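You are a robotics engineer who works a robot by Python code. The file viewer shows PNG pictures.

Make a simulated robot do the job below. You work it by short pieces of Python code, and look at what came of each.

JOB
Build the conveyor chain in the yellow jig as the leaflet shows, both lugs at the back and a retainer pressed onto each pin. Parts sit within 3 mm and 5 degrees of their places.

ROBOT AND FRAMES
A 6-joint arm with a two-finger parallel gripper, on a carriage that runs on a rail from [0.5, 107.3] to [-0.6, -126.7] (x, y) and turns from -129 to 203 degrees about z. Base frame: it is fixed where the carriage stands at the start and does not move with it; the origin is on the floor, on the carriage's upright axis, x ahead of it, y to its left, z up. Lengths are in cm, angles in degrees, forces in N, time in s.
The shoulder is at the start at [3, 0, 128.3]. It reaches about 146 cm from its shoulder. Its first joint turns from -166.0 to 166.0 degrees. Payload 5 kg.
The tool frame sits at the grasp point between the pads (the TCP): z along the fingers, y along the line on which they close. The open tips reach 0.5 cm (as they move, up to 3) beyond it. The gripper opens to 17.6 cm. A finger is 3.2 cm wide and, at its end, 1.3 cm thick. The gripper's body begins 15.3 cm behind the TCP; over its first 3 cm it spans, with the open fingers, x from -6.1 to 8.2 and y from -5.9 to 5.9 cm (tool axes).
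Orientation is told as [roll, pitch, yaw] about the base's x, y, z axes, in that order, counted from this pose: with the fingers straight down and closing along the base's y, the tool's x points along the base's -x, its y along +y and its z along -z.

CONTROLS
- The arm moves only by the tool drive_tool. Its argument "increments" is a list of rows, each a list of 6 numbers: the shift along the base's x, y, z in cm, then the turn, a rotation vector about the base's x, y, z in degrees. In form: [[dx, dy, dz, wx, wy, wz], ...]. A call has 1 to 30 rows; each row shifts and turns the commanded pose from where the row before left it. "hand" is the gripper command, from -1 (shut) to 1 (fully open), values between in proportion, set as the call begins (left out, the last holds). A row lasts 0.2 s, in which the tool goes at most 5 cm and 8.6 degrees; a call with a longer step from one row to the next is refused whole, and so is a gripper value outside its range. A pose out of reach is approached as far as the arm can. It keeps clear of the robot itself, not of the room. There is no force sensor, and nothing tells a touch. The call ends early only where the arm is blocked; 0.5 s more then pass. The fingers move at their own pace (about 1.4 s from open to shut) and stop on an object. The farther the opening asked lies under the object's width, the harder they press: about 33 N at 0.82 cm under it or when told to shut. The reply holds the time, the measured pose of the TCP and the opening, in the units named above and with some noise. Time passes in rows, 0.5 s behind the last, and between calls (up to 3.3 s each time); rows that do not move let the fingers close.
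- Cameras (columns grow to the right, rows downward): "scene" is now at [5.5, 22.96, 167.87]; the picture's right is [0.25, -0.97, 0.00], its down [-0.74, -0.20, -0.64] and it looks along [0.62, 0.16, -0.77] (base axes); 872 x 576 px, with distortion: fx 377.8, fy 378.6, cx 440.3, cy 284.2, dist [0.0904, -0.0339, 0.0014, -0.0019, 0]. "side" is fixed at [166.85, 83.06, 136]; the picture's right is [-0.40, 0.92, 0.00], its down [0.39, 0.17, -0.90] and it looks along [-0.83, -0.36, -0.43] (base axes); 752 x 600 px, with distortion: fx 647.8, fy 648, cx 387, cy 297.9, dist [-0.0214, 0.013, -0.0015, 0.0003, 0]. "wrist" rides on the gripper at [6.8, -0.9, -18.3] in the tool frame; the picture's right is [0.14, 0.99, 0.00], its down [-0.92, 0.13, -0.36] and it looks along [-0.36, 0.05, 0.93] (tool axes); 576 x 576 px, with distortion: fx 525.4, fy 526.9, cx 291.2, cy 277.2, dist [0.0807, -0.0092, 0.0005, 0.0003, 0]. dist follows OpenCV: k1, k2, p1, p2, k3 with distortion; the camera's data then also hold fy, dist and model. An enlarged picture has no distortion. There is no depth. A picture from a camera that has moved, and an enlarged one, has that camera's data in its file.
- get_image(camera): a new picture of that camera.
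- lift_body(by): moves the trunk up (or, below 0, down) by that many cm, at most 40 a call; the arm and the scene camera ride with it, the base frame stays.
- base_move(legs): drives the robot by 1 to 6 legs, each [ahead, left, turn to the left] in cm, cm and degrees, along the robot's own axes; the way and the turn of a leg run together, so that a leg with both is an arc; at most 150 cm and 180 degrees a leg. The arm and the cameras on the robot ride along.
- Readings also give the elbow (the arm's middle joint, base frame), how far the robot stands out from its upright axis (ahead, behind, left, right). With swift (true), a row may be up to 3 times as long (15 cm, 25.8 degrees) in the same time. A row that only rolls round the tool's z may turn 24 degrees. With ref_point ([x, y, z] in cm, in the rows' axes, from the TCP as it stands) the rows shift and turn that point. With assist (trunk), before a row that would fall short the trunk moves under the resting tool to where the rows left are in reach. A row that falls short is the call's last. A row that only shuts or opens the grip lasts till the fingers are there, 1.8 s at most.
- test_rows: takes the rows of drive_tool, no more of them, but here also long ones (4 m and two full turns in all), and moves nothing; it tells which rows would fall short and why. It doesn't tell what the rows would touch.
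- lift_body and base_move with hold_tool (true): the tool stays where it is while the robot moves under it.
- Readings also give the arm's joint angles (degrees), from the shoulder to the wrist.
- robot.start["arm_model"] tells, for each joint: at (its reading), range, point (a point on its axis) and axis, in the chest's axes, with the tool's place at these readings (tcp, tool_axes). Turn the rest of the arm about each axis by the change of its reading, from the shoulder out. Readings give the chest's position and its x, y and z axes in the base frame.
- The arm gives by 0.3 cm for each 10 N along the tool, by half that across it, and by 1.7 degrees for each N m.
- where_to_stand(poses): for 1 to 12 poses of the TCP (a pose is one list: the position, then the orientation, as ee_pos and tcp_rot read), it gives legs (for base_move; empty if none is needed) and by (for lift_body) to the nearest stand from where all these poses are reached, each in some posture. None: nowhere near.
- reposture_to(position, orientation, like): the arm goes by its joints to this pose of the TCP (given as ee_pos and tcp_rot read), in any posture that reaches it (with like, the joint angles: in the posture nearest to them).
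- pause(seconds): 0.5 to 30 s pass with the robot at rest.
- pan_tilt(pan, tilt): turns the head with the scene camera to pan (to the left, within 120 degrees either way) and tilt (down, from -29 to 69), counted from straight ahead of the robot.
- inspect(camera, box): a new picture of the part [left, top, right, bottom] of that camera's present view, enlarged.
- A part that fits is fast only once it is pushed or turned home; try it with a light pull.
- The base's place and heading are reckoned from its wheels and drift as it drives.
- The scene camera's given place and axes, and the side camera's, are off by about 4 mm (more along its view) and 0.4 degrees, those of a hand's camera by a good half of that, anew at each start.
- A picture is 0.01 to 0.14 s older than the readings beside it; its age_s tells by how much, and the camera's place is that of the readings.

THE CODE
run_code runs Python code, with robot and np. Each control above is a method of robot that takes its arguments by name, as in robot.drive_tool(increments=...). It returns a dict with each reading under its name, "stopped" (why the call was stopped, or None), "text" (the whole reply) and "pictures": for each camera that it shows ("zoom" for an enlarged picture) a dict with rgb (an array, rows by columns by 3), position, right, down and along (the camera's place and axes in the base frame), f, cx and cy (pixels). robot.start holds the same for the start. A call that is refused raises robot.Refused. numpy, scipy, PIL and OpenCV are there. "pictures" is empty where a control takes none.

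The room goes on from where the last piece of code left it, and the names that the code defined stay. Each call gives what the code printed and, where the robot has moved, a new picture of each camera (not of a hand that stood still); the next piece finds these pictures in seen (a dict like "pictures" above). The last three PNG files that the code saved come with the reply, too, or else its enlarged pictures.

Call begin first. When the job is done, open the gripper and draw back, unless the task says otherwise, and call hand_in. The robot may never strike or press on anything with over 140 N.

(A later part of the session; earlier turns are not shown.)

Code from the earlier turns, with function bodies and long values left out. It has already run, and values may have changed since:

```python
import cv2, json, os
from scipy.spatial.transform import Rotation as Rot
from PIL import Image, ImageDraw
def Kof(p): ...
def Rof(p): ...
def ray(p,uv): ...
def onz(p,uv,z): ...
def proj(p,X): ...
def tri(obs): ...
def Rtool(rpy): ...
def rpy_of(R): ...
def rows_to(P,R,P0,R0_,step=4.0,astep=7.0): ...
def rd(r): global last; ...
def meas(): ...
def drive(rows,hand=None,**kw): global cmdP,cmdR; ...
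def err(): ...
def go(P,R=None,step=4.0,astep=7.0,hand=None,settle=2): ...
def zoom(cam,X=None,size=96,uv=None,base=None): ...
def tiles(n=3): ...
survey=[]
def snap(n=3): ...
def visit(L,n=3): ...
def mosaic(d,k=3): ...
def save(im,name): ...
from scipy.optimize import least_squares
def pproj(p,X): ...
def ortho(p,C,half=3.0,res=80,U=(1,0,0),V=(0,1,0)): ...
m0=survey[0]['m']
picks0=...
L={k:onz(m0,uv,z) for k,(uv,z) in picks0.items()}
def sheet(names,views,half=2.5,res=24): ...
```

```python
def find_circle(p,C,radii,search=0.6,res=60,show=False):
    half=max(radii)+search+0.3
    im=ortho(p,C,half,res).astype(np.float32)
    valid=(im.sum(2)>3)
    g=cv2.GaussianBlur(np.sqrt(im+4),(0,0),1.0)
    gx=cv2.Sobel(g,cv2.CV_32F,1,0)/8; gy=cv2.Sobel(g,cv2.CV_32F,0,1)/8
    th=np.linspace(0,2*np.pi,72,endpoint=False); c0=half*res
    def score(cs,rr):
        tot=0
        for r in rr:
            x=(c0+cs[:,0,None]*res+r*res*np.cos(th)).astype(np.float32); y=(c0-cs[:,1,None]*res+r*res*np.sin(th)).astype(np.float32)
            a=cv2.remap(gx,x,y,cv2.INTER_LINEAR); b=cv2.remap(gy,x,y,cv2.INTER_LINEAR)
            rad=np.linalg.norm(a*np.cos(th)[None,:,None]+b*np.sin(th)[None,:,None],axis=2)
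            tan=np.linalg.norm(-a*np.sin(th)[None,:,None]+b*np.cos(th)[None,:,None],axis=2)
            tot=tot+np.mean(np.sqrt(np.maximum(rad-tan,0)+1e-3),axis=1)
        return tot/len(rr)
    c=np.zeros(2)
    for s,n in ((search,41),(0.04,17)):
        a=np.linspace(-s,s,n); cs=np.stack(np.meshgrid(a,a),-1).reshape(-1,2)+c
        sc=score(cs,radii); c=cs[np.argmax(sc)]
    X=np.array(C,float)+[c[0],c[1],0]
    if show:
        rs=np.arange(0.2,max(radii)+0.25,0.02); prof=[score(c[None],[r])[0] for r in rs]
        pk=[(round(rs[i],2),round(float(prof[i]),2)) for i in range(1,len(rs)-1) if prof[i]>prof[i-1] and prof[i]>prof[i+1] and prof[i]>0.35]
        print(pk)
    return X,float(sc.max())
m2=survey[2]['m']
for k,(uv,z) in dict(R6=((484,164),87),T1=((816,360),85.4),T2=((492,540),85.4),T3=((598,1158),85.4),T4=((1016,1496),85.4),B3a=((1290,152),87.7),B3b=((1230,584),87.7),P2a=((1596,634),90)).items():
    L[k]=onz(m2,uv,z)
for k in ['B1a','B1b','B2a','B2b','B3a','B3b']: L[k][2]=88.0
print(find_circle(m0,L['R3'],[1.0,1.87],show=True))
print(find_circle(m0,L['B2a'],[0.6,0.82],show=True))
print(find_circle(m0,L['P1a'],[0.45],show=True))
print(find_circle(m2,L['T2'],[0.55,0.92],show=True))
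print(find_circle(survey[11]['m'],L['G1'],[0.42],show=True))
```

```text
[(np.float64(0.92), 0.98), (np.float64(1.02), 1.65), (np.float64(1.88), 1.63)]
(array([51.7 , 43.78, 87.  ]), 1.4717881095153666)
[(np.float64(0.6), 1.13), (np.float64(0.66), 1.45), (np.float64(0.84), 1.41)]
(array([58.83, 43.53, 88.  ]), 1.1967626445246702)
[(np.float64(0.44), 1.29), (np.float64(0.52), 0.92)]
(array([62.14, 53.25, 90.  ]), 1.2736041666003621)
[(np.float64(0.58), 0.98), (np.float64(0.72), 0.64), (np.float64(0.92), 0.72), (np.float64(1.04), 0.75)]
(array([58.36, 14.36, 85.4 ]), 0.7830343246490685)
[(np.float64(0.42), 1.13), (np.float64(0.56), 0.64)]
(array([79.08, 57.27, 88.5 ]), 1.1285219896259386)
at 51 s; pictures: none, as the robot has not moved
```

```python
RAD=dict(R=[1.01,1.87],B=[0.65,0.83],P=[0.44],G=[0.42],T=[0.58,0.92])
def inview(p,X,r):
    uv=pproj(p,X); d=np.linalg.norm(X-p['position']); m=r*p['f']/d+25
    if not(m<uv[0]<1728-m and m<uv[1]<1640-m): return False
    if uv[0]<165+m-25 and 550-m<uv[1]<940+m: return False
    if uv[0]>1520-m+25 and 760-m<uv[1]<1170+m: return False
    return True
obs=[]
for i,d in enumerate(survey):
    for k,X in L.items():
        if inview(d['m'],X,max(RAD[k[0]])):
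            Y,s=find_circle(d['m'],X,RAD[k[0]],search=0.7)
            obs.append((i,k,pproj(d['m'],Y),s))
print(len(obs))
names=[k for k in L if sum(o[1]==k for o in obs)>=2]
obs=[o for o in obs if o[1] in names]
def corr(p,h):
    R=Rof(p); q=dict(p); q['position']=np.asarray(p['position'])+R@h[:3]
    R2=R@Rot.from_rotvec(h[3:6],degrees=True).as_matrix(); q['right'],q['down'],q['along']=R2.T
    return q
def res1(x):
    h=x[:6]; X=x[6:].reshape(-1,3)
    cams=[corr(d['m'],h) for d in survey]
    return np.concatenate([pproj(cams[i],X[names.index(k)])-uv for i,k,uv,s in obs]+[h*1.0])
x0=np.r_[np.zeros(6),np.concatenate([L[k] for k in names])]
s=least_squares(res1,x0,loss='soft_l1',f_scale=2)
print(s.x[:6]); 
for k,X in zip(names,s.x[6:].reshape(-1,3)): print(k,X)
rr=res1(s.x)[:-6].reshape(-1,2)
for i in range(len(survey)):
    print(i,[(o[1],np.round(r,1).tolist()) for o,r in zip(obs,rr) if o[0]==i])
```

```text
101
[-0.08  0.09  0.07 -0.04  0.26  0.22]
R1 [48.99 60.39 87.42]
R2 [50.3  54.42 87.39]
R3 [51.75 44.01 87.45]
R4 [70.47 35.25 87.43]
R5 [86.05 49.93 87.42]
B1a [57.08 59.06 88.15]
B1b [64.35 61.54 88.16]
B2a [58.79 43.73 88.36]
B2b [66.04 46.13 88.33]
P1a [61.99 53.29 90.56]
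P1b [69.43 51.74 90.63]
G1 [79.21 57.35 88.79]
R6 [51.29 14.37 87.47]
T1 [53.98 20.62 85.93]
T2 [58.36 14.54 85.96]
T4 [81.76 29.23 85.94]
B3a [49.29 28.4  88.44]
B3b [56.84 28.92 88.38]
P2a [56.53 35.15 90.62]
0 [('R1', [-0.3, -0.5]), ('R2', [1.0, -1.7]), ('R3', [0.2, -2.5]), ('B1a', [-0.8, -5.4]), ('B1b', [-0.9, -5.1]), ('B2a', [1.0, -2.7]), ('B2b', [0.8, -3.5]), ('P1a', [1.1, -2.5]), ('P1b', [-0.1, -3.5]), ('G1', [-0.1, -3.1])]
1 [('R3', [0.5, 2.3]), ('R4', [1.0, 1.1]), ('B2a', [-0.7, 1.3]), ('B2b', [-1.2, 1.3]), ('P1b', [0.5, 2.7]), ('G1', [-3.1, 2.3]), ('T4', [1.6, 1.5]), ('B3b', [1.3, 1.3]), ('P2a', [3.6, -0.6])]
2 [('R4', [-4.7, -2.2]), ('R6', [-0.5, 0.8]), ('T1', [-0.6, 1.0]), ('T2', [-0.6, 1.2]), ('T4', [-0.2, -0.6]), ('B3a', [-7.1, -0.3]), ('B3b', [-9.4, -3.4]), ('P2a', [-10.7, -1.2])]
3 [('R2', [2.6, 1.6]), ('R4', [8.1, 3.6]), ('B2a', [5.9, 6.1]), ('B2b', [4.9, 5.2]), ('P1a', [3.6, 0.7]), ('B3a', [2.4, 10.3]), ('B3b', [5.5, 5.2]), ('P2a', [4.2, 3.7])]
4 [('R1', [-0.8, 0.2]), ('R2', [0.1, 0.3]), ('R3', [1.7, 1.4]), ('B1a', [-0.7, -0.1]), ('B1b', [-1.1, -0.4]), ('B2a', [4.1, 0.3]), ('B2b', [3.2, -1.6]), ('P1a', [0.8, -0.5]), ('P1b', [3.3, 0.3]), ('P2a', [1.4, 1.3])]
5 [('R2', [-4.7, 0.3]), ('R3', [-4.1, -0.0]), ('R4', [-4.4, 0.2]), ('B1a', [-3.3, 2.0]), ('B1b', [-4.1, 2.8]), ('B2a', [-6.0, -0.0]), ('B2b', [-4.8, -0.5]), ('P1a', [-4.5, 1.0]), ('P1b', [-3.6, 1.1]), ('G1', [-2.8, 1.8])]
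6 [('R3', [5.0, -0.6]), ('R4', [2.5, -1.0]), ('B2a', [5.9, -0.5]), ('B2b', [5.0, -0.6]), ('P1a', [2.6, 1.4]), ('P1b', [4.0, -0.7]), ('T4', [0.6, -1.1]), ('B3b', [3.7, -0.3]), ('P2a', [5.4, 0.6])]
7 [('R3', [-1.2, 0.3]), ('R4', [-1.4, 0.1]), ('B2a', [0.8, -1.9]), ('B2b', [1.3, -0.8]), ('R6', [-1.8, -0.1]), ('T1', [-2.2, -0.1]), ('T2', [-2.4, -0.2]), ('B3a', [1.0, 0.1]), ('B3b', [0.3, 0.9]), ('P2a', [1.4, 0.7])]
8 [('R2', [-2.5, 0.7]), ('R3', [-3.2, -0.6]), ('R4', [-3.3, -0.4]), ('B1a', [-0.5, 1.7]), ('B2a', [-3.9, 1.2]), ('B2b', [-5.9, -0.3]), ('P1a', [-3.0, 1.0]), ('P1b', [-2.8, -0.0]), ('T4', [-3.2, -0.6]), ('B3b', [-4.9, -0.2]), ('P2a', [-4.6, 1.2])]
9 [('R5', [2.5, -1.1]), ('B1a', [1.6, -4.1]), ('B1b', [1.3, -2.3]), ('B2a', [-0.8, -9.1]), ('B2b', [4.2, -1.4]), ('P1a', [1.1, -4.2]), ('P1b', [1.5, -4.6]), ('G1', [1.6, -3.7])]
10 [('R5', [2.5, -0.1]), ('P1b', [-1.1, 0.6]), ('G1', [0.2, -0.6])]
11 [('R5', [0.6, 2.9]), ('G1', [0.4, 0.2])]
12 [('R5', [-1.9, -4.1])]
13 [('R5', [-0.0, 6.9])]
14 []
at 51 s; pictures: none, as the robot has not moved
```

```python
NV=12
WT=dict(R=1,T=1,P=0.7,G=0.7,B=0.4)
ob=[o for o in obs if o[0]<NV]
def res2(x,sp=0.07,sa=0.08):
    h=x[:6]; e=x[6:6+6*NV].reshape(-1,6); X=x[6+6*NV:].reshape(-1,3)
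    cams=[corr(survey[i]['m'],h+e[i]) for i in range(NV)]
    return np.concatenate([(pproj(cams[i],X[names.index(k)])-uv)*WT[k[0]]/0.6 for i,k,uv,s in ob]+[h/0.3,(e/np.array([sp]*3+[sa]*3)).ravel()])
x0=np.r_[s.x[:6],np.zeros(6*NV),s.x[6:]]
s2=least_squares(res2,x0,loss='soft_l1',f_scale=1.5)
h=s2.x[:6]; e=s2.x[6:6+6*NV].reshape(-1,6); XL=s2.x[6+6*NV:].reshape(-1,3)
print(h); print(e)
rr=res2(s2.x)[:2*len(ob)]; print(np.sqrt(np.mean(rr**2))*0.6)
for k,X in zip(names,XL): print(k,X)
np.set_printoptions(precision=3)
for i in range(NV):
    d=survey[i]; Rt=Rtool(d['rpy']); Rg=Rof(d['w']); c=corr(d['m'],h+e[i])
    print(i,'given-vs-read',Rt.T@(d['w']['position']-d['ee']),Rot.from_matrix(Rt.T@Rg).as_rotvec(degrees=True),'| true-vs-read',Rt.T@(c['position']-d['ee']),'| true-vs-cmd',d['cmdR'].T@(c['position']-d['cmdP']))
np.set_printoptions(precision=2)
```

```text
[-0.03  0.07  0.06 -0.1   0.18  0.13]
[[-0.   -0.05  0.05  0.02 -0.03 -0.03]
 [ 0.02 -0.    0.03 -0.08 -0.02  0.09]
 [-0.12  0.01 -0.02  0.   -0.05 -0.06]
 [ 0.06  0.07  0.1  -0.03  0.07  0.02]
 [ 0.02  0.01  0.03 -0.01  0.01  0.09]
 [-0.07  0.02 -0.04  0.01 -0.02 -0.03]
 [ 0.05 -0.01  0.03 -0.    0.04  0.01]
 [ 0.02  0.01 -0.05  0.02 -0.02 -0.  ]
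 [-0.06  0.01 -0.05  0.01 -0.02  0.01]
 [ 0.03 -0.06 -0.06  0.03  0.02 -0.02]
 [-0.01 -0.01  0.07  0.03  0.04 -0.03]
 [ 0.01  0.01 -0.07 -0.   -0.   -0.01]]
0.43988542306116757
R1 [48.98 60.31 87.53]
R2 [50.32 54.37 87.51]
R3 [51.78 44.   87.51]
R4 [70.52 35.25 87.44]
R5 [86.01 49.91 87.46]
B1a [57.06 58.99 88.26]
B1b [64.29 61.49 88.26]
B2a [58.79 43.74 88.44]
B2b [66.03 46.13 88.4 ]
P1a [61.97 53.28 90.63]
P1b [69.44 51.75 90.66]
G1 [79.2  57.36 88.84]
R6 [51.32 14.2  87.38]
T1 [54.   20.46 85.83]
T2 [58.41 14.37 85.85]
T4 [81.96 29.16 85.82]
B3a [49.27 28.36 88.46]
B3b [56.87 28.95 88.45]
P2a [56.53 35.16 90.68]
0 given-vs-read [  6.82  -0.96 -18.31] [-17.542 -15.189  81.056] | true-vs-read [  6.761  -0.983 -18.216] | true-vs-cmd [  6.631  -0.863 -18.076]
1 given-vs-read [  6.864  -0.924 -18.261] [-17.542 -15.169  81.121] | true-vs-read [  6.77   -0.919 -18.205] | true-vs-cmd [  6.597  -0.955 -18.203]
2 given-vs-read [  6.924  -0.746 -18.268] [-17.57  -15.153  81.224] | true-vs-read [  6.817  -0.889 -18.255] | true-vs-cmd [  6.614  -1.012 -18.276]
3 given-vs-read [  6.884  -1.071 -18.33 ] [-17.396 -15.138  81.225] | true-vs-read [  6.701  -1.013 -18.237] | true-vs-cmd [  6.419  -1.086 -18.367]
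4 given-vs-read [  6.796  -0.955 -18.301] [-17.625 -15.313  80.989] | true-vs-read [  6.69   -0.951 -18.247] | true-vs-cmd [  6.524  -1.02  -18.275]
5 given-vs-read [  6.787  -0.866 -18.321] [-17.48  -15.241  81.066] | true-vs-read [  6.684  -0.955 -18.336] | true-vs-cmd [  6.618  -0.978 -18.274]
6 given-vs-read [  6.77   -1.176 -18.198] [-17.571 -15.26   80.987] | true-vs-read [  6.687  -1.14  -18.139] | true-vs-cmd [  6.677  -0.992 -18.261]
7 given-vs-read [  6.643  -0.94  -18.24 ] [-17.48  -15.153  81.05 ] | true-vs-read [  6.568  -0.938 -18.26 ] | true-vs-cmd [  6.705  -0.934 -18.22 ]
8 given-vs-read [  6.822  -0.986 -18.287] [-17.494 -15.07   81.085] | true-vs-read [  6.737  -1.066 -18.305] | true-vs-cmd [  6.729  -1.01  -18.183]
9 given-vs-read [  6.63   -0.951 -18.289] [-17.637 -15.117  81.108] | true-vs-read [  6.622  -0.954 -18.296] | true-vs-cmd [  6.652  -0.925 -18.206]
10 given-vs-read [  6.838  -0.926 -18.345] [-17.418 -15.373  81.143] | true-vs-read [  6.729  -0.952 -18.246] | true-vs-cmd [  6.521  -0.966 -18.5  ]
11 given-vs-read [  6.757  -1.062 -18.11 ] [-17.442 -15.264  80.934] | true-vs-read [  6.683  -1.074 -18.15 ] | true-vs-cmd [  6.415  -0.873 -18.26 ]
at 51 s; pictures: none, as the robot has not moved
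```

```python
src=r'''
import numpy as np, cv2
from scipy.spatial.transform import Rotation as Rot
from scipy.optimize import least_squares
def T_(P,R=None):
    T=np.eye(4); T[:3,3]=P
    if R is not None: T[:3,:3]=R
    return T
def Rz(a): return Rot.from_euler('z',a,degrees=True).as_matrix()
def Ry(a): return Rot.from_euler('y',a,degrees=True).as_matrix()
def Rx(a): return Rot.from_euler('x',a,degrees=True).as_matrix()
def app(T,X): return np.asarray(X,float)@T[:3,:3].T+T[:3,3]
inv=np.linalg.inv
def circ(x,y,z,r,n=None,a0=0,a1=360):
    n=n or int(max(12,r*28*(a1-a0)/360))
    t=np.radians(a0+(np.arange(n)+.5)*(a1-a0)/n)
    return np.c_[x+r*np.cos(t),y+r*np.sin(t),np.full(n,z),-np.sin(t),np.cos(t),np.zeros(n)]
def line(a,b,n=None):
    a=np.array(a,float);b=np.array(b,float);Ln=np.linalg.norm(b-a)
    n=n or int(max(3,Ln*4)); s=(np.arange(n)+.5)/n
    return np.c_[a+s[:,None]*(b-a),np.tile((b-a)/Ln,(n,1))]
def stad(z,r,h=3.81):
    return np.vstack([circ(h,0,z,r,22,-90,90),circ(-h,0,z,r,22,90,270),line([-h,r,z],[h,r,z],24),line([-h,-r,z],[h,-r,z],24)])
def sil(x,y,z0,z1,r,c,n=8):
    d=np.array([c[0]-x,c[1]-y]);D=np.linalg.norm(d);a=np.arctan2(d[1],d[0]);b=np.arccos(min(r/max(D,1e-6),1))
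    return np.vstack([line([x+r*np.cos(t),y+r*np.sin(t),z0],[x+r*np.cos(t),y+r*np.sin(t),z1],n) for t in(a+b,a-b)])
def sdf(prims,X):
    d=np.full(X.shape[:-1],9.)
    x,y,z=X[...,0],X[...,1],X[...,2]
    for p in prims:
        if p[0]=='cyl':
            _,cx,cy,z0,z1,r,ri=p; q=np.hypot(x-cx,y-cy); e=np.maximum(np.maximum(q-r,ri-q if ri else -9),np.maximum(z0-z,z-z1))
        elif p[0]=='stad':
            _,z0,z1,r,ri=p; q=np.hypot(np.maximum(np.abs(x)-3.81,0),y); e=np.maximum(q-r,np.maximum(z0-z,z-z1))
            if ri: e=np.maximum(e,ri-np.hypot(np.abs(x)-3.81,y))
        else:
            _,lo,hi=p; e=np.maximum(np.array(lo)-X,X-np.array(hi)).max(-1)
        d=np.minimum(d,e)
    return d
TS=np.r_[np.arange(0.1,1,0.07),np.arange(1,14,0.2)]
def visible(Xw,cam,occ):
    v=cam-Xw; v/=np.linalg.norm(v,axis=1,keepdims=True)
    S=Xw[:,None]+v[:,None]*TS[None,:,None]
    ok=np.ones(len(Xw),bool)
    for T,prims in occ:
        ok&=(sdf(prims,app(inv(T),S))>-0.012).all(1)
    return ok
'''
open('geo.py','w').write(src); exec(src)
D=dict(t=0.48,rp=1.5,pin_r=0.53,pin_top=0.44,pin_h=5.7,bu_r=0.86,bu_top=0.83,bu_in=0.65,bu_h=3.48,ro_r=1.92,ro_top=1.875,ro_in=1.015,ro_h=2.5,pl_hole=0.93,lg_hole=0.62,re_r=0.98,re_top=0.92,re_in=0.58,re_h=0.9,
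       lg_w=1.9,lg_y0=2.0,lg_y1=2.48,lg_h=3.6,lg_c=0.6)
def model(kind,c,D=D):
    t=D['t'];E=[];pr=[]
    if kind in('pin','bush','plate','lug'):
        hole={'plate':D['pl_hole'],'lug':D['lg_hole']}.get(kind,0)
        E+=[stad(t,D['rp']),stad(0,D['rp'])]; pr.append(('stad',0,t,D['rp'],hole))
        if hole: E+=[circ(s*3.81,0,t,hole,28) for s in(-1,1)]
    for s in(-3.81,3.81):
        if kind=='pin':
            E+=[circ(s,0,D['pin_h'],D['pin_top'],24),sil(s,0,t+.2,D['pin_h']-.2,D['pin_r'],c,14),circ(s,0,t,D['pin_r'],16)]; pr.append(('cyl',s,0,0,D['pin_h']-.08,D['pin_r'],0))
        if kind=='bush':
            E+=[circ(s,0,D['bu_h'],D['bu_top'],28),circ(s,0,D['bu_h'],D['bu_in'],24),sil(s,0,t+.2,D['bu_h']-.2,D['bu_r'],c,10)]; pr.append(('cyl',s,0,0,D['bu_h']-.03,D['bu_r'],0.6))
    if kind in('roller','ret'):
        k='ro' if kind=='roller' else 're'
        E+=[circ(0,0,D[k+'_h'],D[k+'_top'],48),circ(0,0,D[k+'_h'],D[k+'_in'],32),sil(0,0,.1,D[k+'_h']-.1,D[k+'_r'],c,8),circ(0,0,0.04,D[k+'_r'],48)]; pr.append(('cyl',0,0,0,D[k+'_h']-.03,D[k+'_r'],D[k+'_in']-.08))
    if kind=='lug':
        w,y0,y1,H,cc=D['lg_w'],D['lg_y0'],D['lg_y1'],D['lg_h'],D['lg_c']
        pr+=[('box',(-w,0,0),(w,y1,t)),('box',(-w,y0,0),(w,y1,H-cc)),('box',(-w+cc,y0,0),(w-cc,y1,H))]
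        E[0]=E[0][~((E[0][:,1]>0)&(np.abs(E[0][:,0])<2.1))]; E[1]=E[1][~((E[1][:,1]>0)&(np.abs(E[1][:,0])<2.1))]
        for y in(y0,y1):
            E+=[line([-w+cc,y,H],[w-cc,y,H],10)]
            for s in(-1,1): E+=[line([s*w,y,t],[s*w,y,H-cc],8),line([s*w,y,H-cc],[s*(w-cc),y,H],3)]
        E+=[line([-w,y1,0],[w,y1,0],10)]
        for s in(-1,1): E+=[line([s*(w-cc),y0,H],[s*(w-cc),y1,H],3),line([s*w,y0,H-cc],[s*w,y1,H-cc],3)]
    return np.vstack(E),pr
def prep(p):
    if '_g' not in p: p['_g']=cv2.GaussianBlur(np.sqrt(p['rgb'].astype(np.float32)+6),(0,0),0.9)
    return p['_g']
def edges(p,Xw,Tw,w,thr=0.06):
    uv=pproj(p,Xw); tv=pproj(p,Xw+0.02*Tw)-uv; ln=np.linalg.norm(tv,axis=1); tv/=np.maximum(ln,1e-9)[:,None]
    n=np.c_[-tv[:,1],tv[:,0]]
    sc=p['f']/np.linalg.norm(Xw.mean(0)-p['position'])
    W=max(w*sc,2.5); a=np.arange(-np.ceil(W)-1,np.ceil(W)+1.01,0.5)
    g=prep(p); prof=0
    for k in(-2,0,2):
        q=(uv[:,None]+n[:,None]*a[None,:,None]+k*tv[:,None]).astype(np.float32)
        prof=prof+cv2.remap(g,q[...,0],q[...,1],cv2.INTER_LINEAR,borderMode=cv2.BORDER_REPLICATE)/3
    G=np.linalg.norm(prof[:,2:]-prof[:,:-2],axis=2); a=a[1:-1]
    pk=np.zeros_like(G,bool); pk[:,1:-1]=(G[:,1:-1]>=G[:,2:])&(G[:,1:-1]>G[:,:-2])
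    S=np.where(pk,np.sqrt(G)*np.exp(-0.5*(a/(0.7*W))**2),0); j=S.argmax(1).clip(1,len(a)-2); i=np.arange(len(j))
    g0,g1,g2=G[i,j-1],G[i,j],G[i,j+1]; off=a[j]+0.5*np.clip(0.5*(g0-g2)/np.minimum(g0-2*g1+g2,-1e-9),-1,1)
    H,Wd=g.shape[:2]; mg=25 if H>1000 else 4
    ok=(g1>thr)&(S.max(1)>0)&(uv[:,0]>mg)&(uv[:,0]<Wd-mg)&(uv[:,1]>mg)&(uv[:,1]<H-mg)&(ln>0.02*sc*0.15)
    return uv+n*off[:,None],n,ok,np.clip(g1/0.4,0.2,1)**.5,sc
def dT(T,x):
    U=T.copy(); U[:3,:3]=Rot.from_rotvec(x[3:6],degrees=True).as_matrix()@T[:3,:3]; U[:3,3]+=x[:3]; return U
def fit(kind,T,views,free=(0,1,5),dims=(),ws=(0.4,0.25,0.12,0.07,0.05),occ=(),DD=None,mdl=None,prior=None,verbose=True):
    mdl=mdl or model; DD=dict(DD or D); free=list(free); T00=T.copy()
    for w in ws:
        M=[]
        for p in views:
            c=app(inv(T),p['position']); E,pr=mdl(kind,c,DD); Xw=app(T,E[:,:3]); Tw=E[:,3:]@T[:3,:3].T
            vis=visible(Xw,np.array(p['position'],float),[(T,pr)]+list(occ)+list(p.get('occ',[])))
            q,n,ok,wt,sc=edges(p,Xw,Tw,w); ok&=vis
            if 'mask' in p:
                qi=np.clip(q.round().astype(int),0,np.array(p['mask'].shape[::-1])-1); ok&=p['mask'][qi[:,1],qi[:,0]]
            M.append((p,c,E,ok,q[ok],n[ok],wt[ok]*p.get('wt',1),sc))
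        def mk(x):
            y=np.zeros(6); y[free]=x[:len(free)]; d2=dict(DD)
            for k,v in zip(dims,x[len(free):]): d2[k]=DD[k]+v
            return dT(T,y),d2
        def f(x):
            U,d2=mk(x); out=[]
            for p,c,E,ok,q,n,wt,sc in M:
                if dims: E=mdl(kind,c,d2)[0]
                out.append(((pproj(p,app(U,E[ok,:3]))-q)*n).sum(1)/sc*wt)
            out.append(x*1e-4)
            if prior is not None:
                out.append(np.r_[U[:3,3]-T00[:3,3],Rot.from_matrix(U[:3,:3]@T00[:3,:3].T).as_rotvec(degrees=True)]/np.array(prior)*0.02)
            return np.concatenate(out)
        s=least_squares(f,np.zeros(len(free)+len(dims)),loss='cauchy',f_scale=max(w/4,0.015))
        T,DD=mk(s.x)
    r=f(s.x)
    if verbose: print(kind,desc(T),'n',[int(m[3].sum()) for m in M],'med %.3f'%np.median(np.abs(r)),{k:round(float(DD[k]),3) for k in dims})
    return (T,DD) if dims else T
def desc(T):
    e=Rot.from_matrix(T[:3,:3]).as_euler('xyz',degrees=True)
    return '[%.2f %.2f %.2f | %.1f %.1f %.1f]'%(*T[:3,3],*e)
def overlay(p,items,C=None,half=7,out=600,mdl=None,occ=()):
    if C is None: C=items[0][1][:3,3]
    uv=pproj(p,C); hp=half*p['f']/np.linalg.norm(np.array(C)-p['position']); s=out/(2*hp)
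    Mx=np.array([[s,0,out/2-s*uv[0]],[0,s,out/2-s*uv[1]]])
    im=cv2.warpAffine(p['rgb'],Mx,(out,out),flags=cv2.INTER_CUBIC if s>1 else cv2.INTER_AREA)
    for it in items:
        kind,T=it[:2]; col=it[2] if len(it)>2 else (0,255,80)
        E,pr=(mdl or model)(kind,app(inv(T),p['position']),D); Xw=app(T,E[:,:3])
        vis=visible(Xw,np.array(p['position'],float),[(T,pr)]+list(occ)+list(p.get('occ',[])))
        for q in pproj(p,Xw[vis])*s+Mx[:,2]:
            if np.all(np.abs(q)<5000): cv2.circle(im,(int(q[0]*16),int(q[1]*16)),18,col,-1,cv2.LINE_AA,4)
    return im
HE=h.copy()
fmask=np.ones((1728,1728),bool); fmask[550:940,:170]=False; fmask[755:1180,1515:]=False; fmask[1645:]=False
V=[]
for i,d in enumerate(survey):
    c=corr(d['m'],HE+(e[i] if i<NV else 0)); c['mask']=fmask; V.append(c)
LM=dict(zip(names,XL))
ZT=84.96
def link_from(a,b,z): 
    return T_([(a[0]+b[0])/2,(a[1]+b[1])/2,z],Rz(np.degrees(np.arctan2(b[1]-a[1],b[0]-a[0]))))
Tp,d2=fit('pin',link_from(LM['P1a'],LM['P1b'],ZT),[V[i] for i in(0,3,4,5,6,8,9)],free=(0,1,2,5),dims=('t','rp','pin_r','pin_top','pin_h'),ws=(.2,.12,.07,.05,.04))
Tb,d3=fit('bush',link_from(LM['B2a'],LM['B2b'],ZT),[V[i] for i in(0,1,3,4,5,6,7,8,9)],free=(0,1,2,5),dims=('t','rp','bu_r','bu_top','bu_in','bu_h'),ws=(.2,.12,.07,.05,.04))
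Tr,d4=fit('roller',T_([*LM['R4'][:2],ZT]),[V[i] for i in(1,2,3,5,6,7,8)],free=(0,1,2),dims=('ro_r','ro_top','ro_in','ro_h'),ws=(.2,.12,.07,.05,.04))
Tt,d5=fit('ret',T_([*LM['T4'][:2],ZT]),[V[i] for i in(1,2,6,8)],free=(0,1,2),dims=('re_r','re_top','re_in','re_h'),ws=(.2,.12,.07,.05,.04))
save(np.vstack([np.hstack([overlay(V[3],[('pin',Tp)]),overlay(V[0],[('bush',Tb)])]),np.hstack([overlay(V[2],[('roller',Tr)],half=4),overlay(V[2],[('ret',Tt)],half=2)])]),'a.png')
```

```text
pin [65.70 52.51 85.56 | 0.0 0.0 -11.4] n [293, 286, 283, 288, 293, 284, 286] med 0.007 {'t': 0.001, 'rp': 1.61, 'pin_r': 0.536, 'pin_top': 0.427, 'pin_h': 5.097}
bush [62.40 44.94 85.10 | 0.0 0.0 18.3] n [262, 267, 262, 255, 242, 235, 221, 236, 259] med 0.007 {'t': 0.443, 'rp': 1.603, 'bu_r': 0.873, 'bu_top': 0.818, 'bu_in': 0.656, 'bu_h': 3.388}
roller [70.52 35.25 85.04 | 0.0 0.0 0.0] n [115, 113, 119, 115, 118, 113, 115] med 0.006 {'ro_r': 1.896, 'ro_top': 1.844, 'ro_in': 1.004, 'ro_h': 2.389}
ret [81.96 29.16 85.00 | 0.0 0.0 0.0] n [114, 118, 117, 112] med 0.008 {'re_r': 0.993, 're_top': 0.944, 're_in': 0.639, 're_h': 0.899}
at 51 s; pictures: a.png
```

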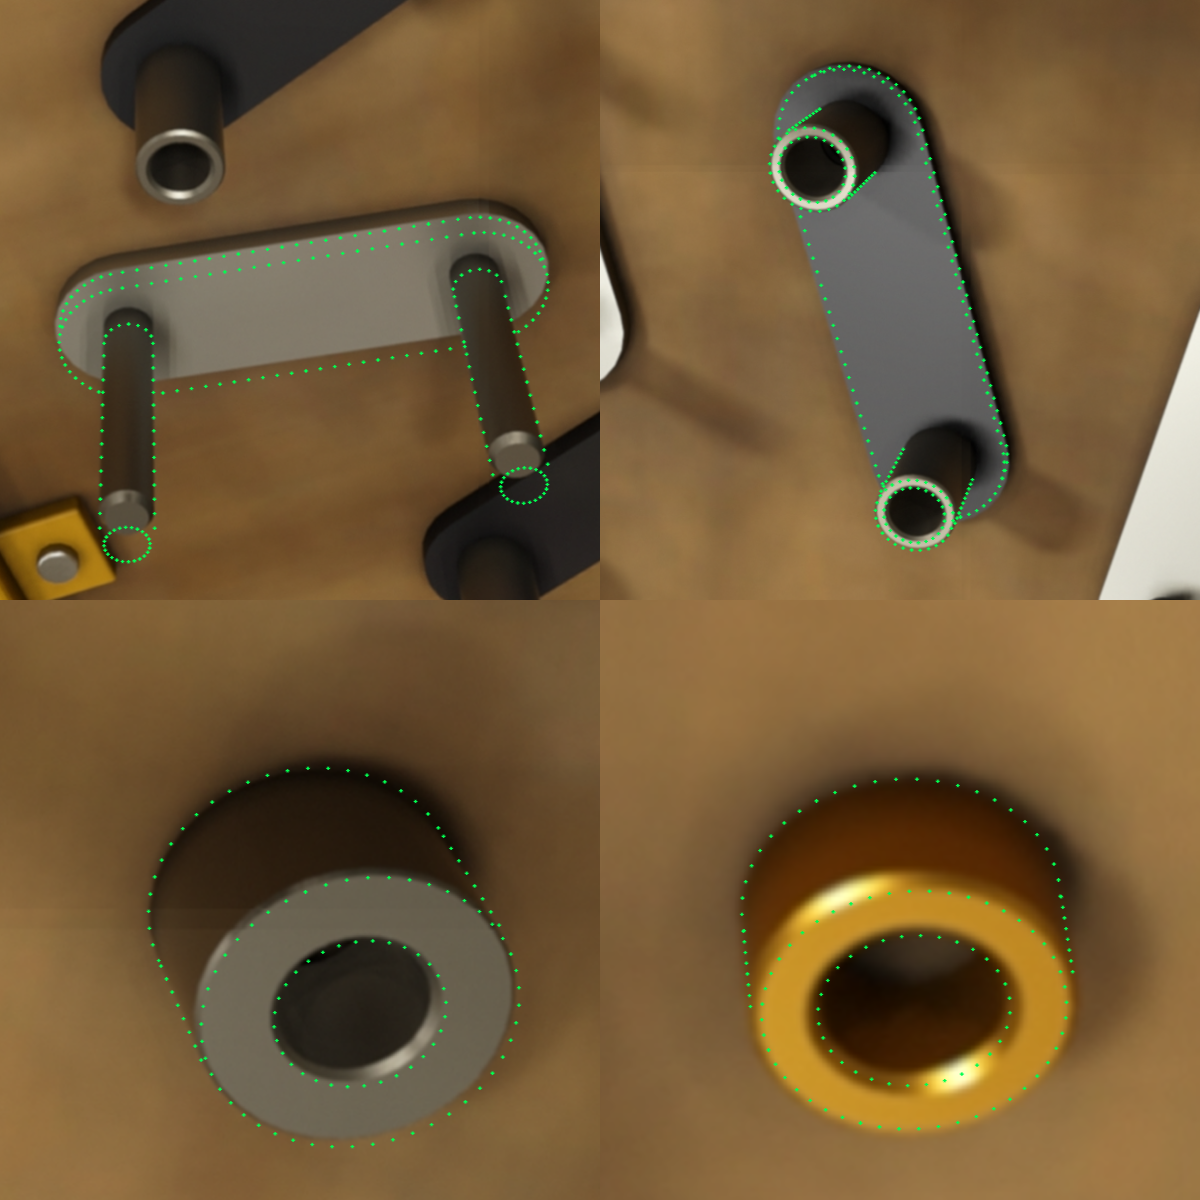

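```python
ZT=85.03
D.update(t=0.5,rp=1.6,pin_r=0.54,pin_top=0.43,pin_h=5.62,bu_r=0.873,bu_top=0.82,bu_in=0.655,bu_h=3.45,ro_r=1.897,ro_top=1.845,ro_in=1.005,ro_h=2.4,re_r=0.995,re_top=0.945,re_in=0.64,re_h=0.88)
Tp,d2=fit('pin',link_from(LM['P1a'],LM['P1b'],ZT),[V[i] for i in(0,3,4,5,6,8,9)],free=(0,1,2,5),dims=('t','rp','pin_r','pin_top','pin_h'),ws=(.1,.07,.05,.04))
Tb,d3=fit('bush',link_from(LM['B2a'],LM['B2b'],ZT),[V[i] for i in(0,1,3,4,5,6,7,8,9)],free=(0,1,2,5),dims=('t','rp','bu_r','bu_top','bu_in','bu_h'),ws=(.1,.07,.05,.04))
def grid(im,C,half,res,step=1):
    im=im.copy(); hx,hy=half
    for x in np.arange(np.ceil(C[0]-hx),C[0]+hx,step):
        u=int((x-C[0]+hx)*res); cv2.line(im,(u,0),(u,10),(255,255,255),1)
        if x%2==0: cv2.putText(im,'%d'%x,(u-12,24),0,0.4,(255,255,255),1)
    for y in np.arange(np.ceil(C[1]-hy),C[1]+hy,step):
        v=int((C[1]+hy-y)*res); cv2.line(im,(0,v),(10,v),(255,255,255),1); cv2.putText(im,'%d'%y,(12,v+4),0,0.4,(255,255,255),1)
    return im
C=[98,57.3,87.0]
save(np.vstack([grid(ortho(V[i],C,(25,6),32),C,(25,6),32) for i in(11,13,14)]),'a.png')
save(V[12]['rgb'],'b.png')
```

```text
pin [65.70 52.51 85.08 | 0.0 0.0 -11.4] n [251, 248, 243, 245, 249, 244, 246] med 0.007 {'t': 0.478, 'rp': 1.608, 'pin_r': 0.536, 'pin_top': 0.427, 'pin_h': 5.574}
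bush [62.40 44.94 85.10 | 0.0 0.0 18.3] n [262, 267, 262, 253, 242, 236, 220, 235, 259] med 0.007 {'t': 0.444, 'rp': 1.603, 'bu_r': 0.873, 'bu_top': 0.818, 'bu_in': 0.656, 'bu_h': 3.388}
at 51 s; pictures: a.png, b.png
```

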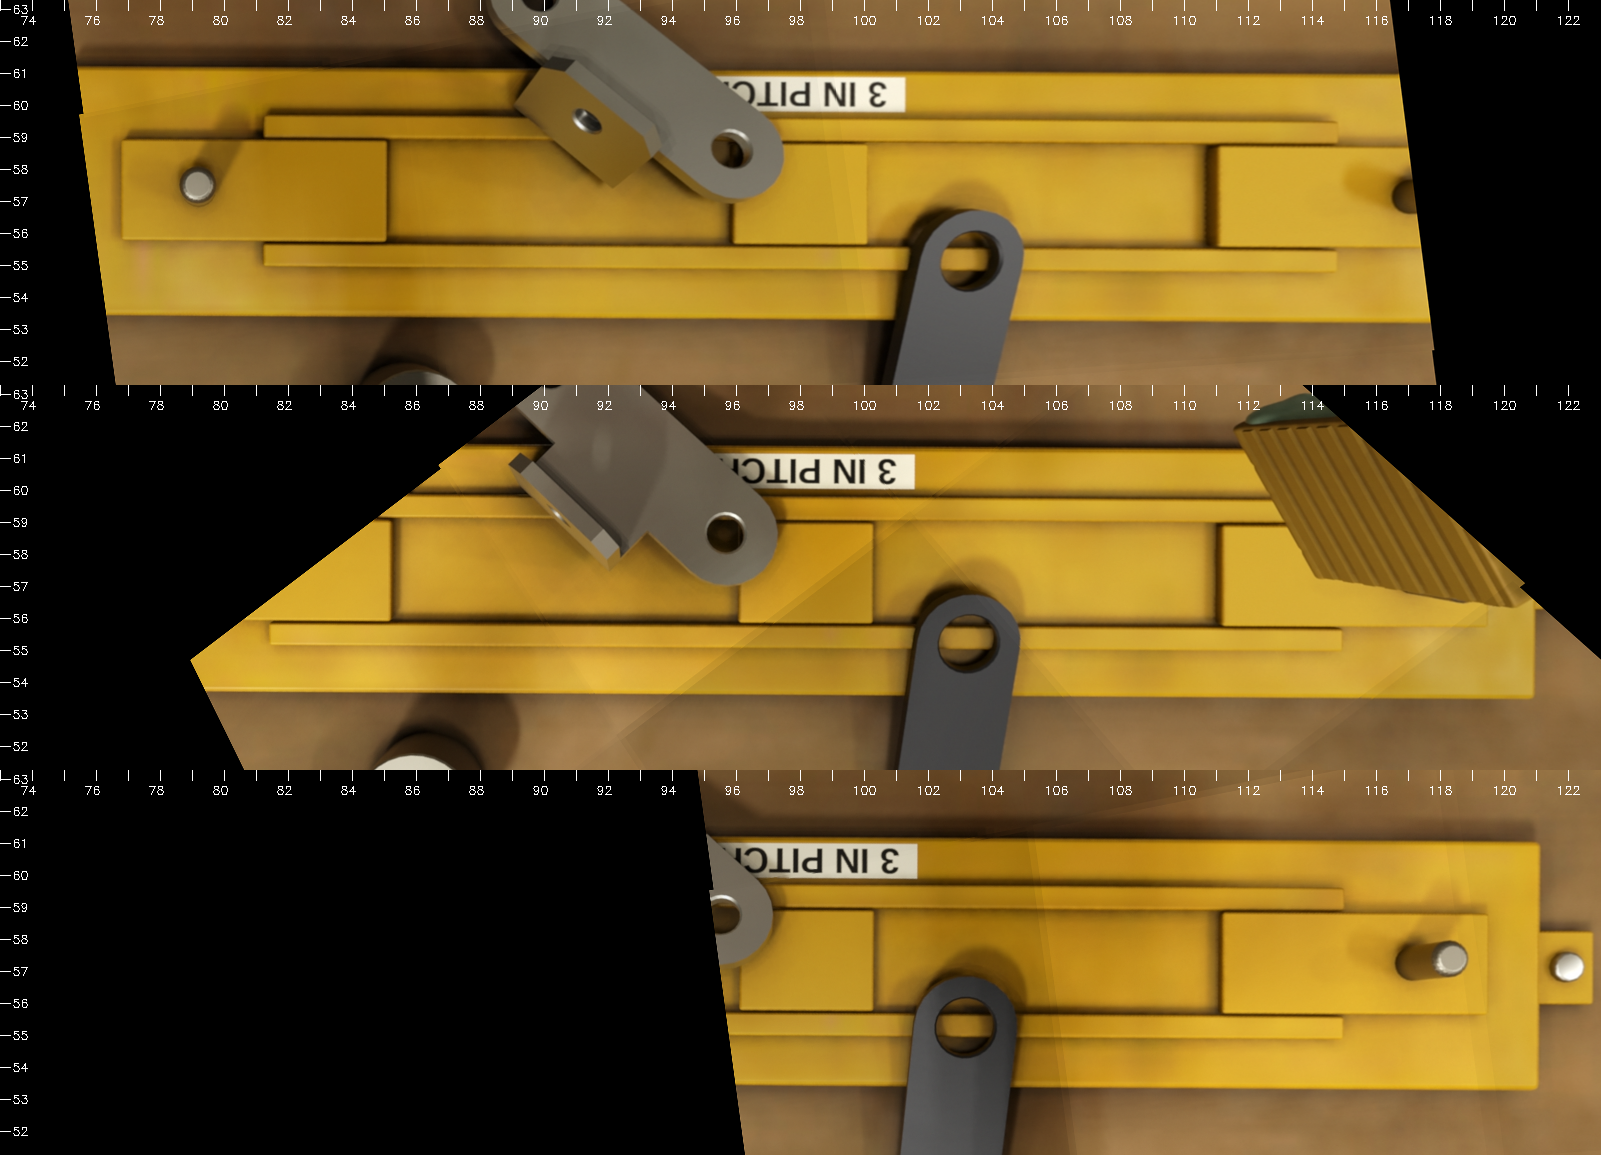

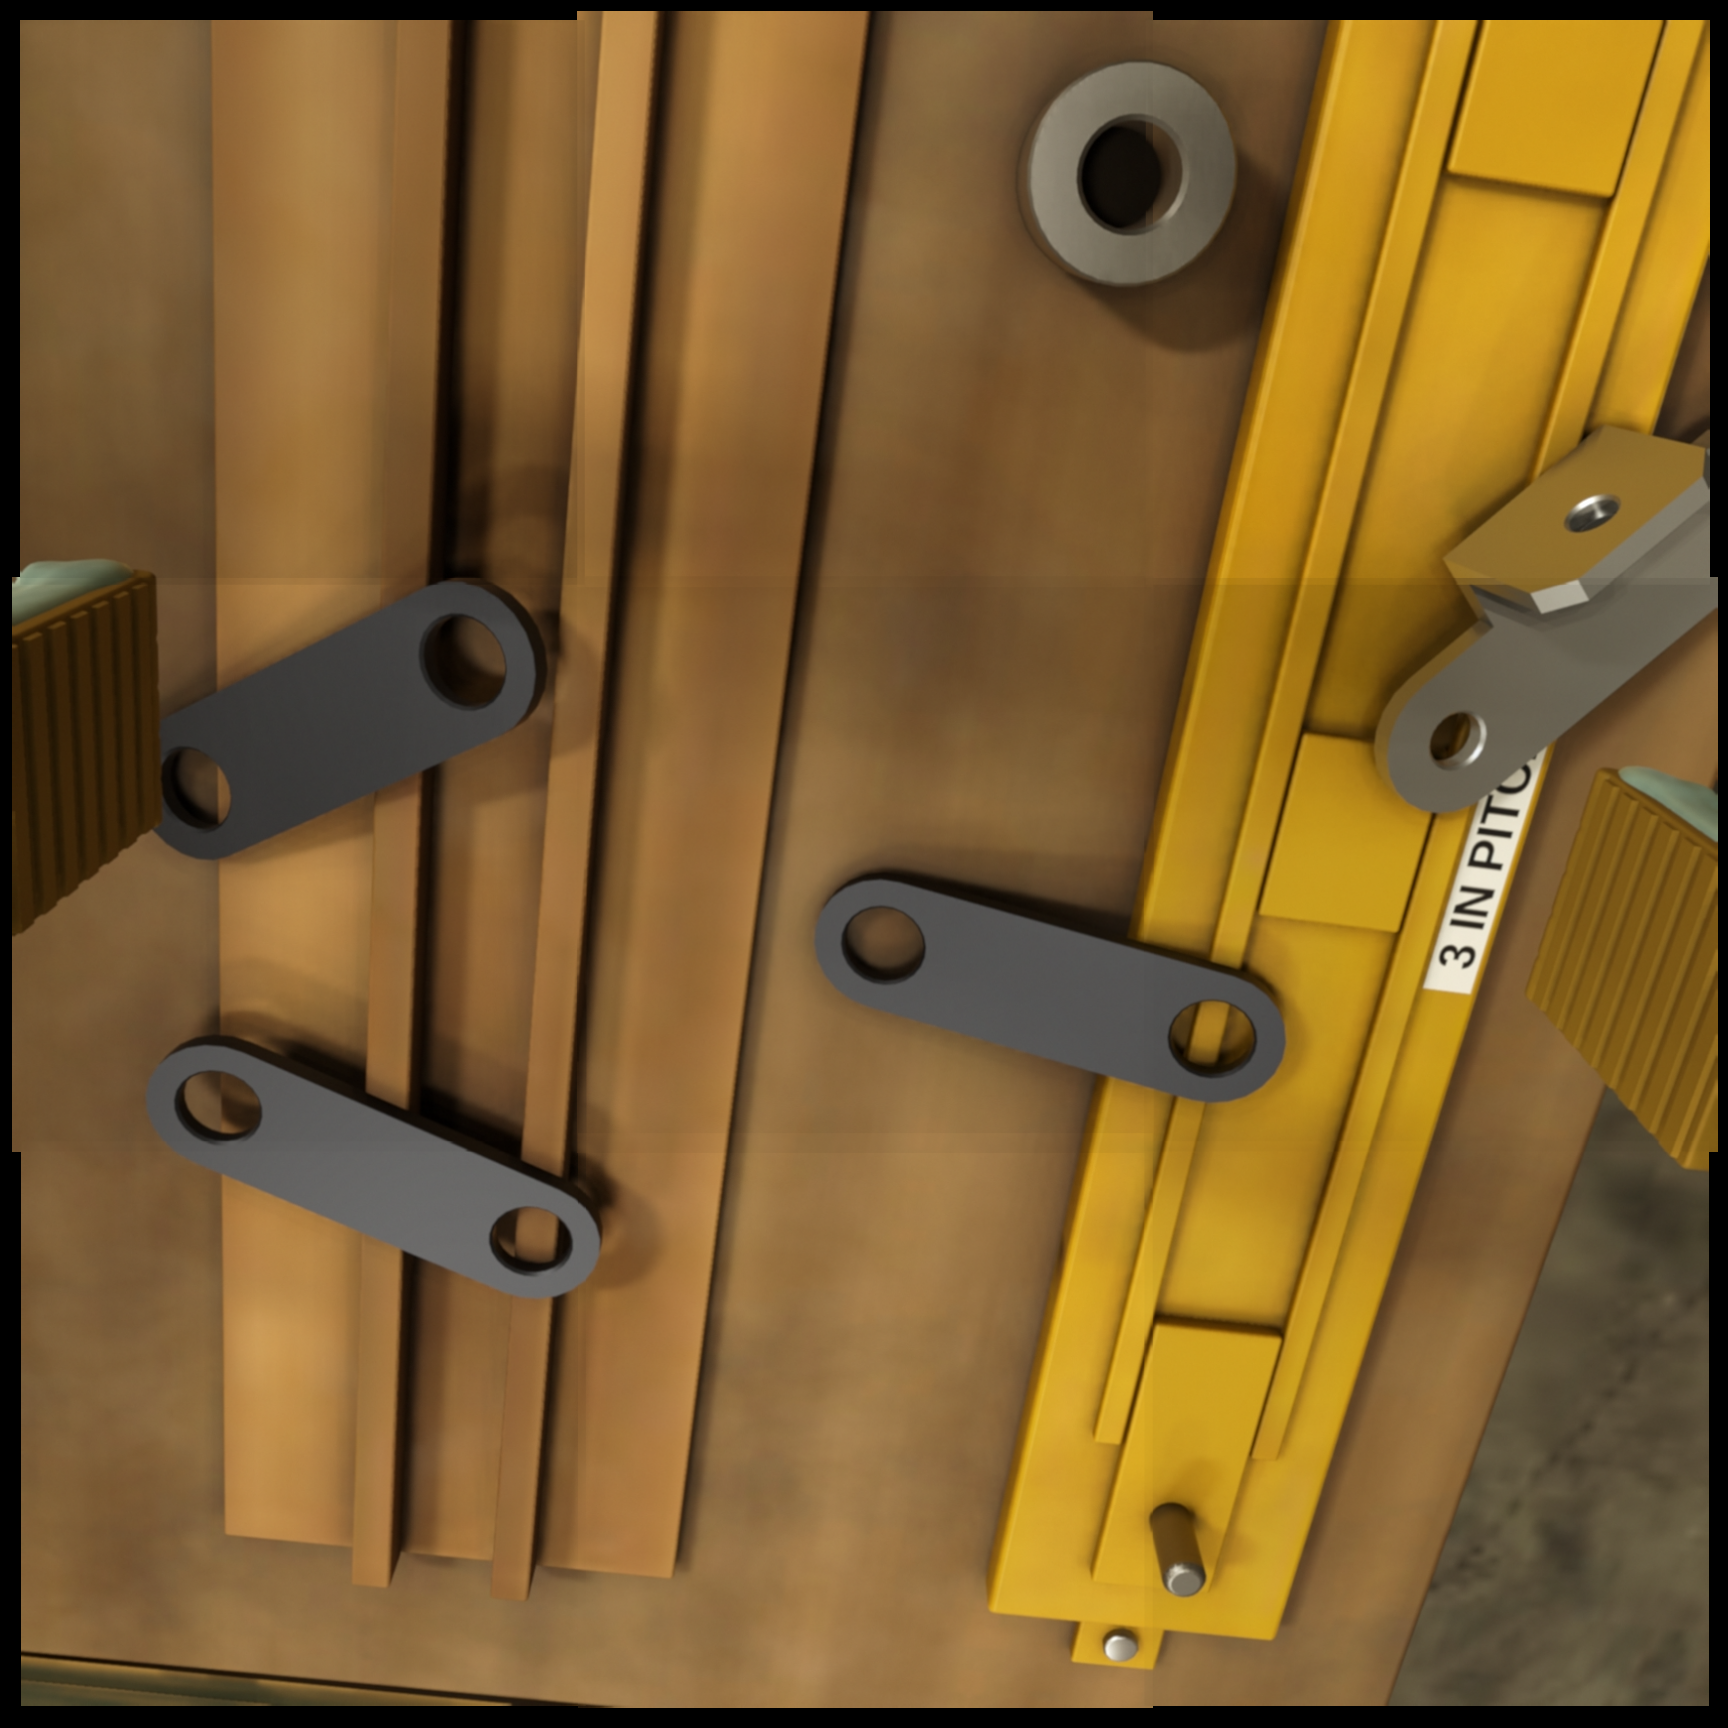

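```python
D.update(t=0.48,pin_h=5.6,bu_h=3.42)
D.update(j_c=2.1,j_e0=12.95,j_e1=21.3,j_pw=1.6,j_ph=0.5,j_r0=1.68,j_r1=2.38,j_rl=16.8,j_rh=0.4,j_bw=4.0,j_bl=23.1,j_bh=1.2,j_gh=2.6,j_gr=0.55,j_gt=0.42)
def rect(x0,x1,y0,y1,z,nx=None,ny=None):
    return np.vstack([line([x0,y0,z],[x1,y0,z],nx),line([x0,y1,z],[x1,y1,z],nx),line([x0,y0,z],[x0,y1,z],ny),line([x1,y0,z],[x1,y1,z],ny)])
_model0=model
def model(kind,c,D=D):
    if kind!='jig': return _model0(kind,c,D)
    g=lambda k:D['j_'+k]
    E=[rect(-g('c'),g('c'),-g('pw'),g('pw'),g('ph'),12,16),rect(-g('bl'),g('bl'),-g('bw'),g('bw'),0,90,24)]
    pr=[('box',(-g('c'),-g('pw'),0),(g('c'),g('pw'),g('ph'))),('box',(-g('bl'),-g('bw'),-g('bh')),(g('bl'),g('bw'),0))]
    for s in(-1,1):
        a,b=sorted([s*g('e0'),s*g('e1')]); E.append(rect(a,b,-g('pw'),g('pw'),g('ph'),24,16)); pr.append(('box',(a,-g('pw'),0),(b,g('pw'),g('ph'))))
        a,b=sorted([s*g('r0'),s*g('r1')]); E.append(rect(-g('rl'),g('rl'),a,b,g('rh'),70,4)); pr.append(('box',(-g('rl'),a,0),(g('rl'),b,g('rh'))))
        E+=[circ(s*19.05,0,g('gh'),g('gt'),24),sil(s*19.05,0,g('ph')+.1,g('gh')-.2,g('gr'),c,10)]; pr.append(('cyl',s*19.05,0,0,g('gh')-.1,g('gr'),0))
    return np.vstack(E),pr
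TJ=T_([98.2,57.3,86.25],Rz(-0.25))
def camfit(p,items,ws=(0.25,0.12,0.07,0.05),sp=0.06,sa=0.07,occ=(),verbose=True):
    # refine a view's pose on parts of known pose
    x=np.zeros(6)
    for w in ws:
        c=corr(p,x); c['_g']=prep(p); M=[]
        oc=[(T,model(k,np.zeros(3),D)[1]) for k,T in items]+list(occ)+list(p.get('occ',[]))
        for k,T in items:
            E,pr=model(k,app(inv(T),c['position']),D); Xw=app(T,E[:,:3]); Tw=E[:,3:]@T[:3,:3].T
            q,n,ok,wt,sc=edges(c,Xw,Tw,w)
            if 'mask' in p:
                qi=np.clip(q.round().astype(int),0,np.array(p['mask'].shape[::-1])-1); ok&=p['mask'][qi[:,1],qi[:,0]]
            if ok.sum()==0: continue
            ok[ok]=visible(Xw[ok],c['position'],oc)
            M.append((Xw[ok],q[ok],n[ok],wt[ok]/sc))
        X,q,n,wt=[np.concatenate(a) for a in zip(*M)]
        f=lambda x:np.r_[((pproj(corr(p,x),X)-q)*n).sum(1)*wt]
        fs=max(w/4,0.015)
        def g(x):
            r=f(x); return np.r_[np.sign(r)*fs*np.sqrt(np.log1p((r/fs)**2)),x/np.array([sp]*3+[sa]*3)*0.04]
        x=least_squares(g,x).x
    c=corr(p,x); c['_g']=prep(p)
    if verbose: print('cam',x,'n',len(X),'med %.3f'%np.median(np.abs(f(x))))
    return c
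def pose_from_holes(views_uv,kind):
    A,ra=tri([(p,u[0]) for p,u in views_uv]); B,rb=tri([(p,u[1]) for p,u in views_uv])
    print(A,B,np.linalg.norm(A-B),ra,rb)
    ex=(B-A)/np.linalg.norm(B-A); ey=np.cross([0,0,1],ex); ey/=np.linalg.norm(ey); R=np.c_[ex,ey,np.cross(ex,ey)]
    return T_((A+B)/2-R[:,2]*D['t'],R)
PL1=pose_from_holes([(V[11],[(433,1186),(735,1279)]),(V[12],[(883,944),(1212,1038)])],'plate')
PL1=fit('plate',PL1,[V[i] for i in(11,12,13,14)],free=range(6))
jd=('j_c','j_e0','j_e1','j_pw','j_ph','j_r0','j_r1','j_rl','j_rh','j_bw','j_bl','j_gh','j_gr','j_gt')
JV=[0,1,8,9,10,11,12,13,14]
for it in range(3):
    TJ,dj=fit('jig',TJ,[V[i] for i in JV],free=(0,1,2,5),dims=jd,ws=(.2,.1,.06) if it==0 else (.08,.05)); D.update(dj)
    for i in(10,11,12,13,14):
        base=corr(survey[i]['m'],HE); base['mask']=fmask; base['_g']=prep(V[i])
        V[i]=camfit(base,[('jig',TJ)])
save(np.hstack([overlay(V[11],[('jig',TJ)],C=[88,57,86],half=12,out=900),overlay(V[14],[('jig',TJ)],C=[110,57,86],half=12,out=900)]),'a.png')
```

```text
[102.5   47.71  85.89] [103.24  55.19  87.19] 7.62114245144031 [2.14, 2.29] [1.41, 1.51]
plate [102.82 51.61 86.12 | 0.7 -10.5 84.8] n [178, 115, 189, 189] med 0.018 {}
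jig [98.23 57.34 86.08 | 0.0 0.0 -0.2] n [225, 185, 88, 347, 455, 539, 535, 352, 371] med 0.023 {'j_c': 2.105, 'j_e0': 12.977, 'j_e1': 21.437, 'j_pw': 1.595, 'j_ph': 0.533, 'j_r0': 1.697, 'j_r1': 2.38, 'j_rl': 16.942, 'j_rh': 0.436, 'j_bw': 3.997, 'j_bl': 23.07, 'j_gh': 2.786, 'j_gr': 0.535, 'j_gt': 0.439}
cam [-0.02  0.    0.11  0.03  0.06 -0.17] n 459 med 0.014
cam [-0.    0.01 -0.02 -0.06  0.06 -0.17] n 585 med 0.009
cam [-0.03 -0.08 -0.05 -0.04  0.03 -0.13] n 548 med 0.008
cam [-0.03  0.03  0.01 -0.04  0.02 -0.15] n 453 med 0.009
cam [-0.04  0.02  0.05 -0.    0.04 -0.17] n 423 med 0.011
jig [98.24 57.34 86.08 | 0.0 0.0 -0.2] n [225, 185, 89, 344, 460, 585, 544, 455, 421] med 0.011 {'j_c': 2.099, 'j_e0': 12.977, 'j_e1': 21.455, 'j_pw': 1.586, 'j_ph': 0.545, 'j_r0': 1.695, 'j_r1': 2.378, 'j_rl': 16.949, 'j_rh': 0.446, 'j_bw': 3.995, 'j_bl': 23.067, 'j_gh': 2.777, 'j_gr': 0.535, 'j_gt': 0.439}
cam [-0.02  0.01  0.12  0.02  0.05 -0.18] n 456 med 0.011
cam [ 0.    0.   -0.03 -0.07  0.05 -0.17] n 583 med 0.008
cam [-0.02 -0.06 -0.02 -0.03  0.02 -0.12] n 549 med 0.007
cam [-0.02  0.03  0.02 -0.04  0.02 -0.14] n 455 med 0.009
cam [-0.04  0.02  0.07 -0.01  0.03 -0.17] n 423 med 0.009
jig [98.25 57.34 86.08 | 0.0 0.0 -0.2] n [226, 185, 90, 344, 457, 585, 548, 456, 423] med 0.010 {'j_c': 2.098, 'j_e0': 12.978, 'j_e1': 21.462, 'j_pw': 1.585, 'j_ph': 0.55, 'j_r0': 1.695, 'j_r1': 2.376, 'j_rl': 16.95, 'j_rh': 0.447, 'j_bw': 3.994, 'j_bl': 23.064, 'j_gh': 2.769, 'j_gr': 0.535, 'j_gt': 0.442}
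cam [-0.01  0.    0.11  0.01  0.05 -0.17] n 455 med 0.011
cam [ 0.    0.   -0.04 -0.07  0.05 -0.17] n 582 med 0.008
cam [-0.02 -0.06 -0.02 -0.02  0.02 -0.12] n 545 med 0.007
cam [-0.02  0.03  0.03 -0.04  0.01 -0.13] n 455 med 0.009
cam [-0.05  0.02  0.06 -0.01  0.03 -0.17] n 423 med 0.009
at 51 s; pictures: a.png
```

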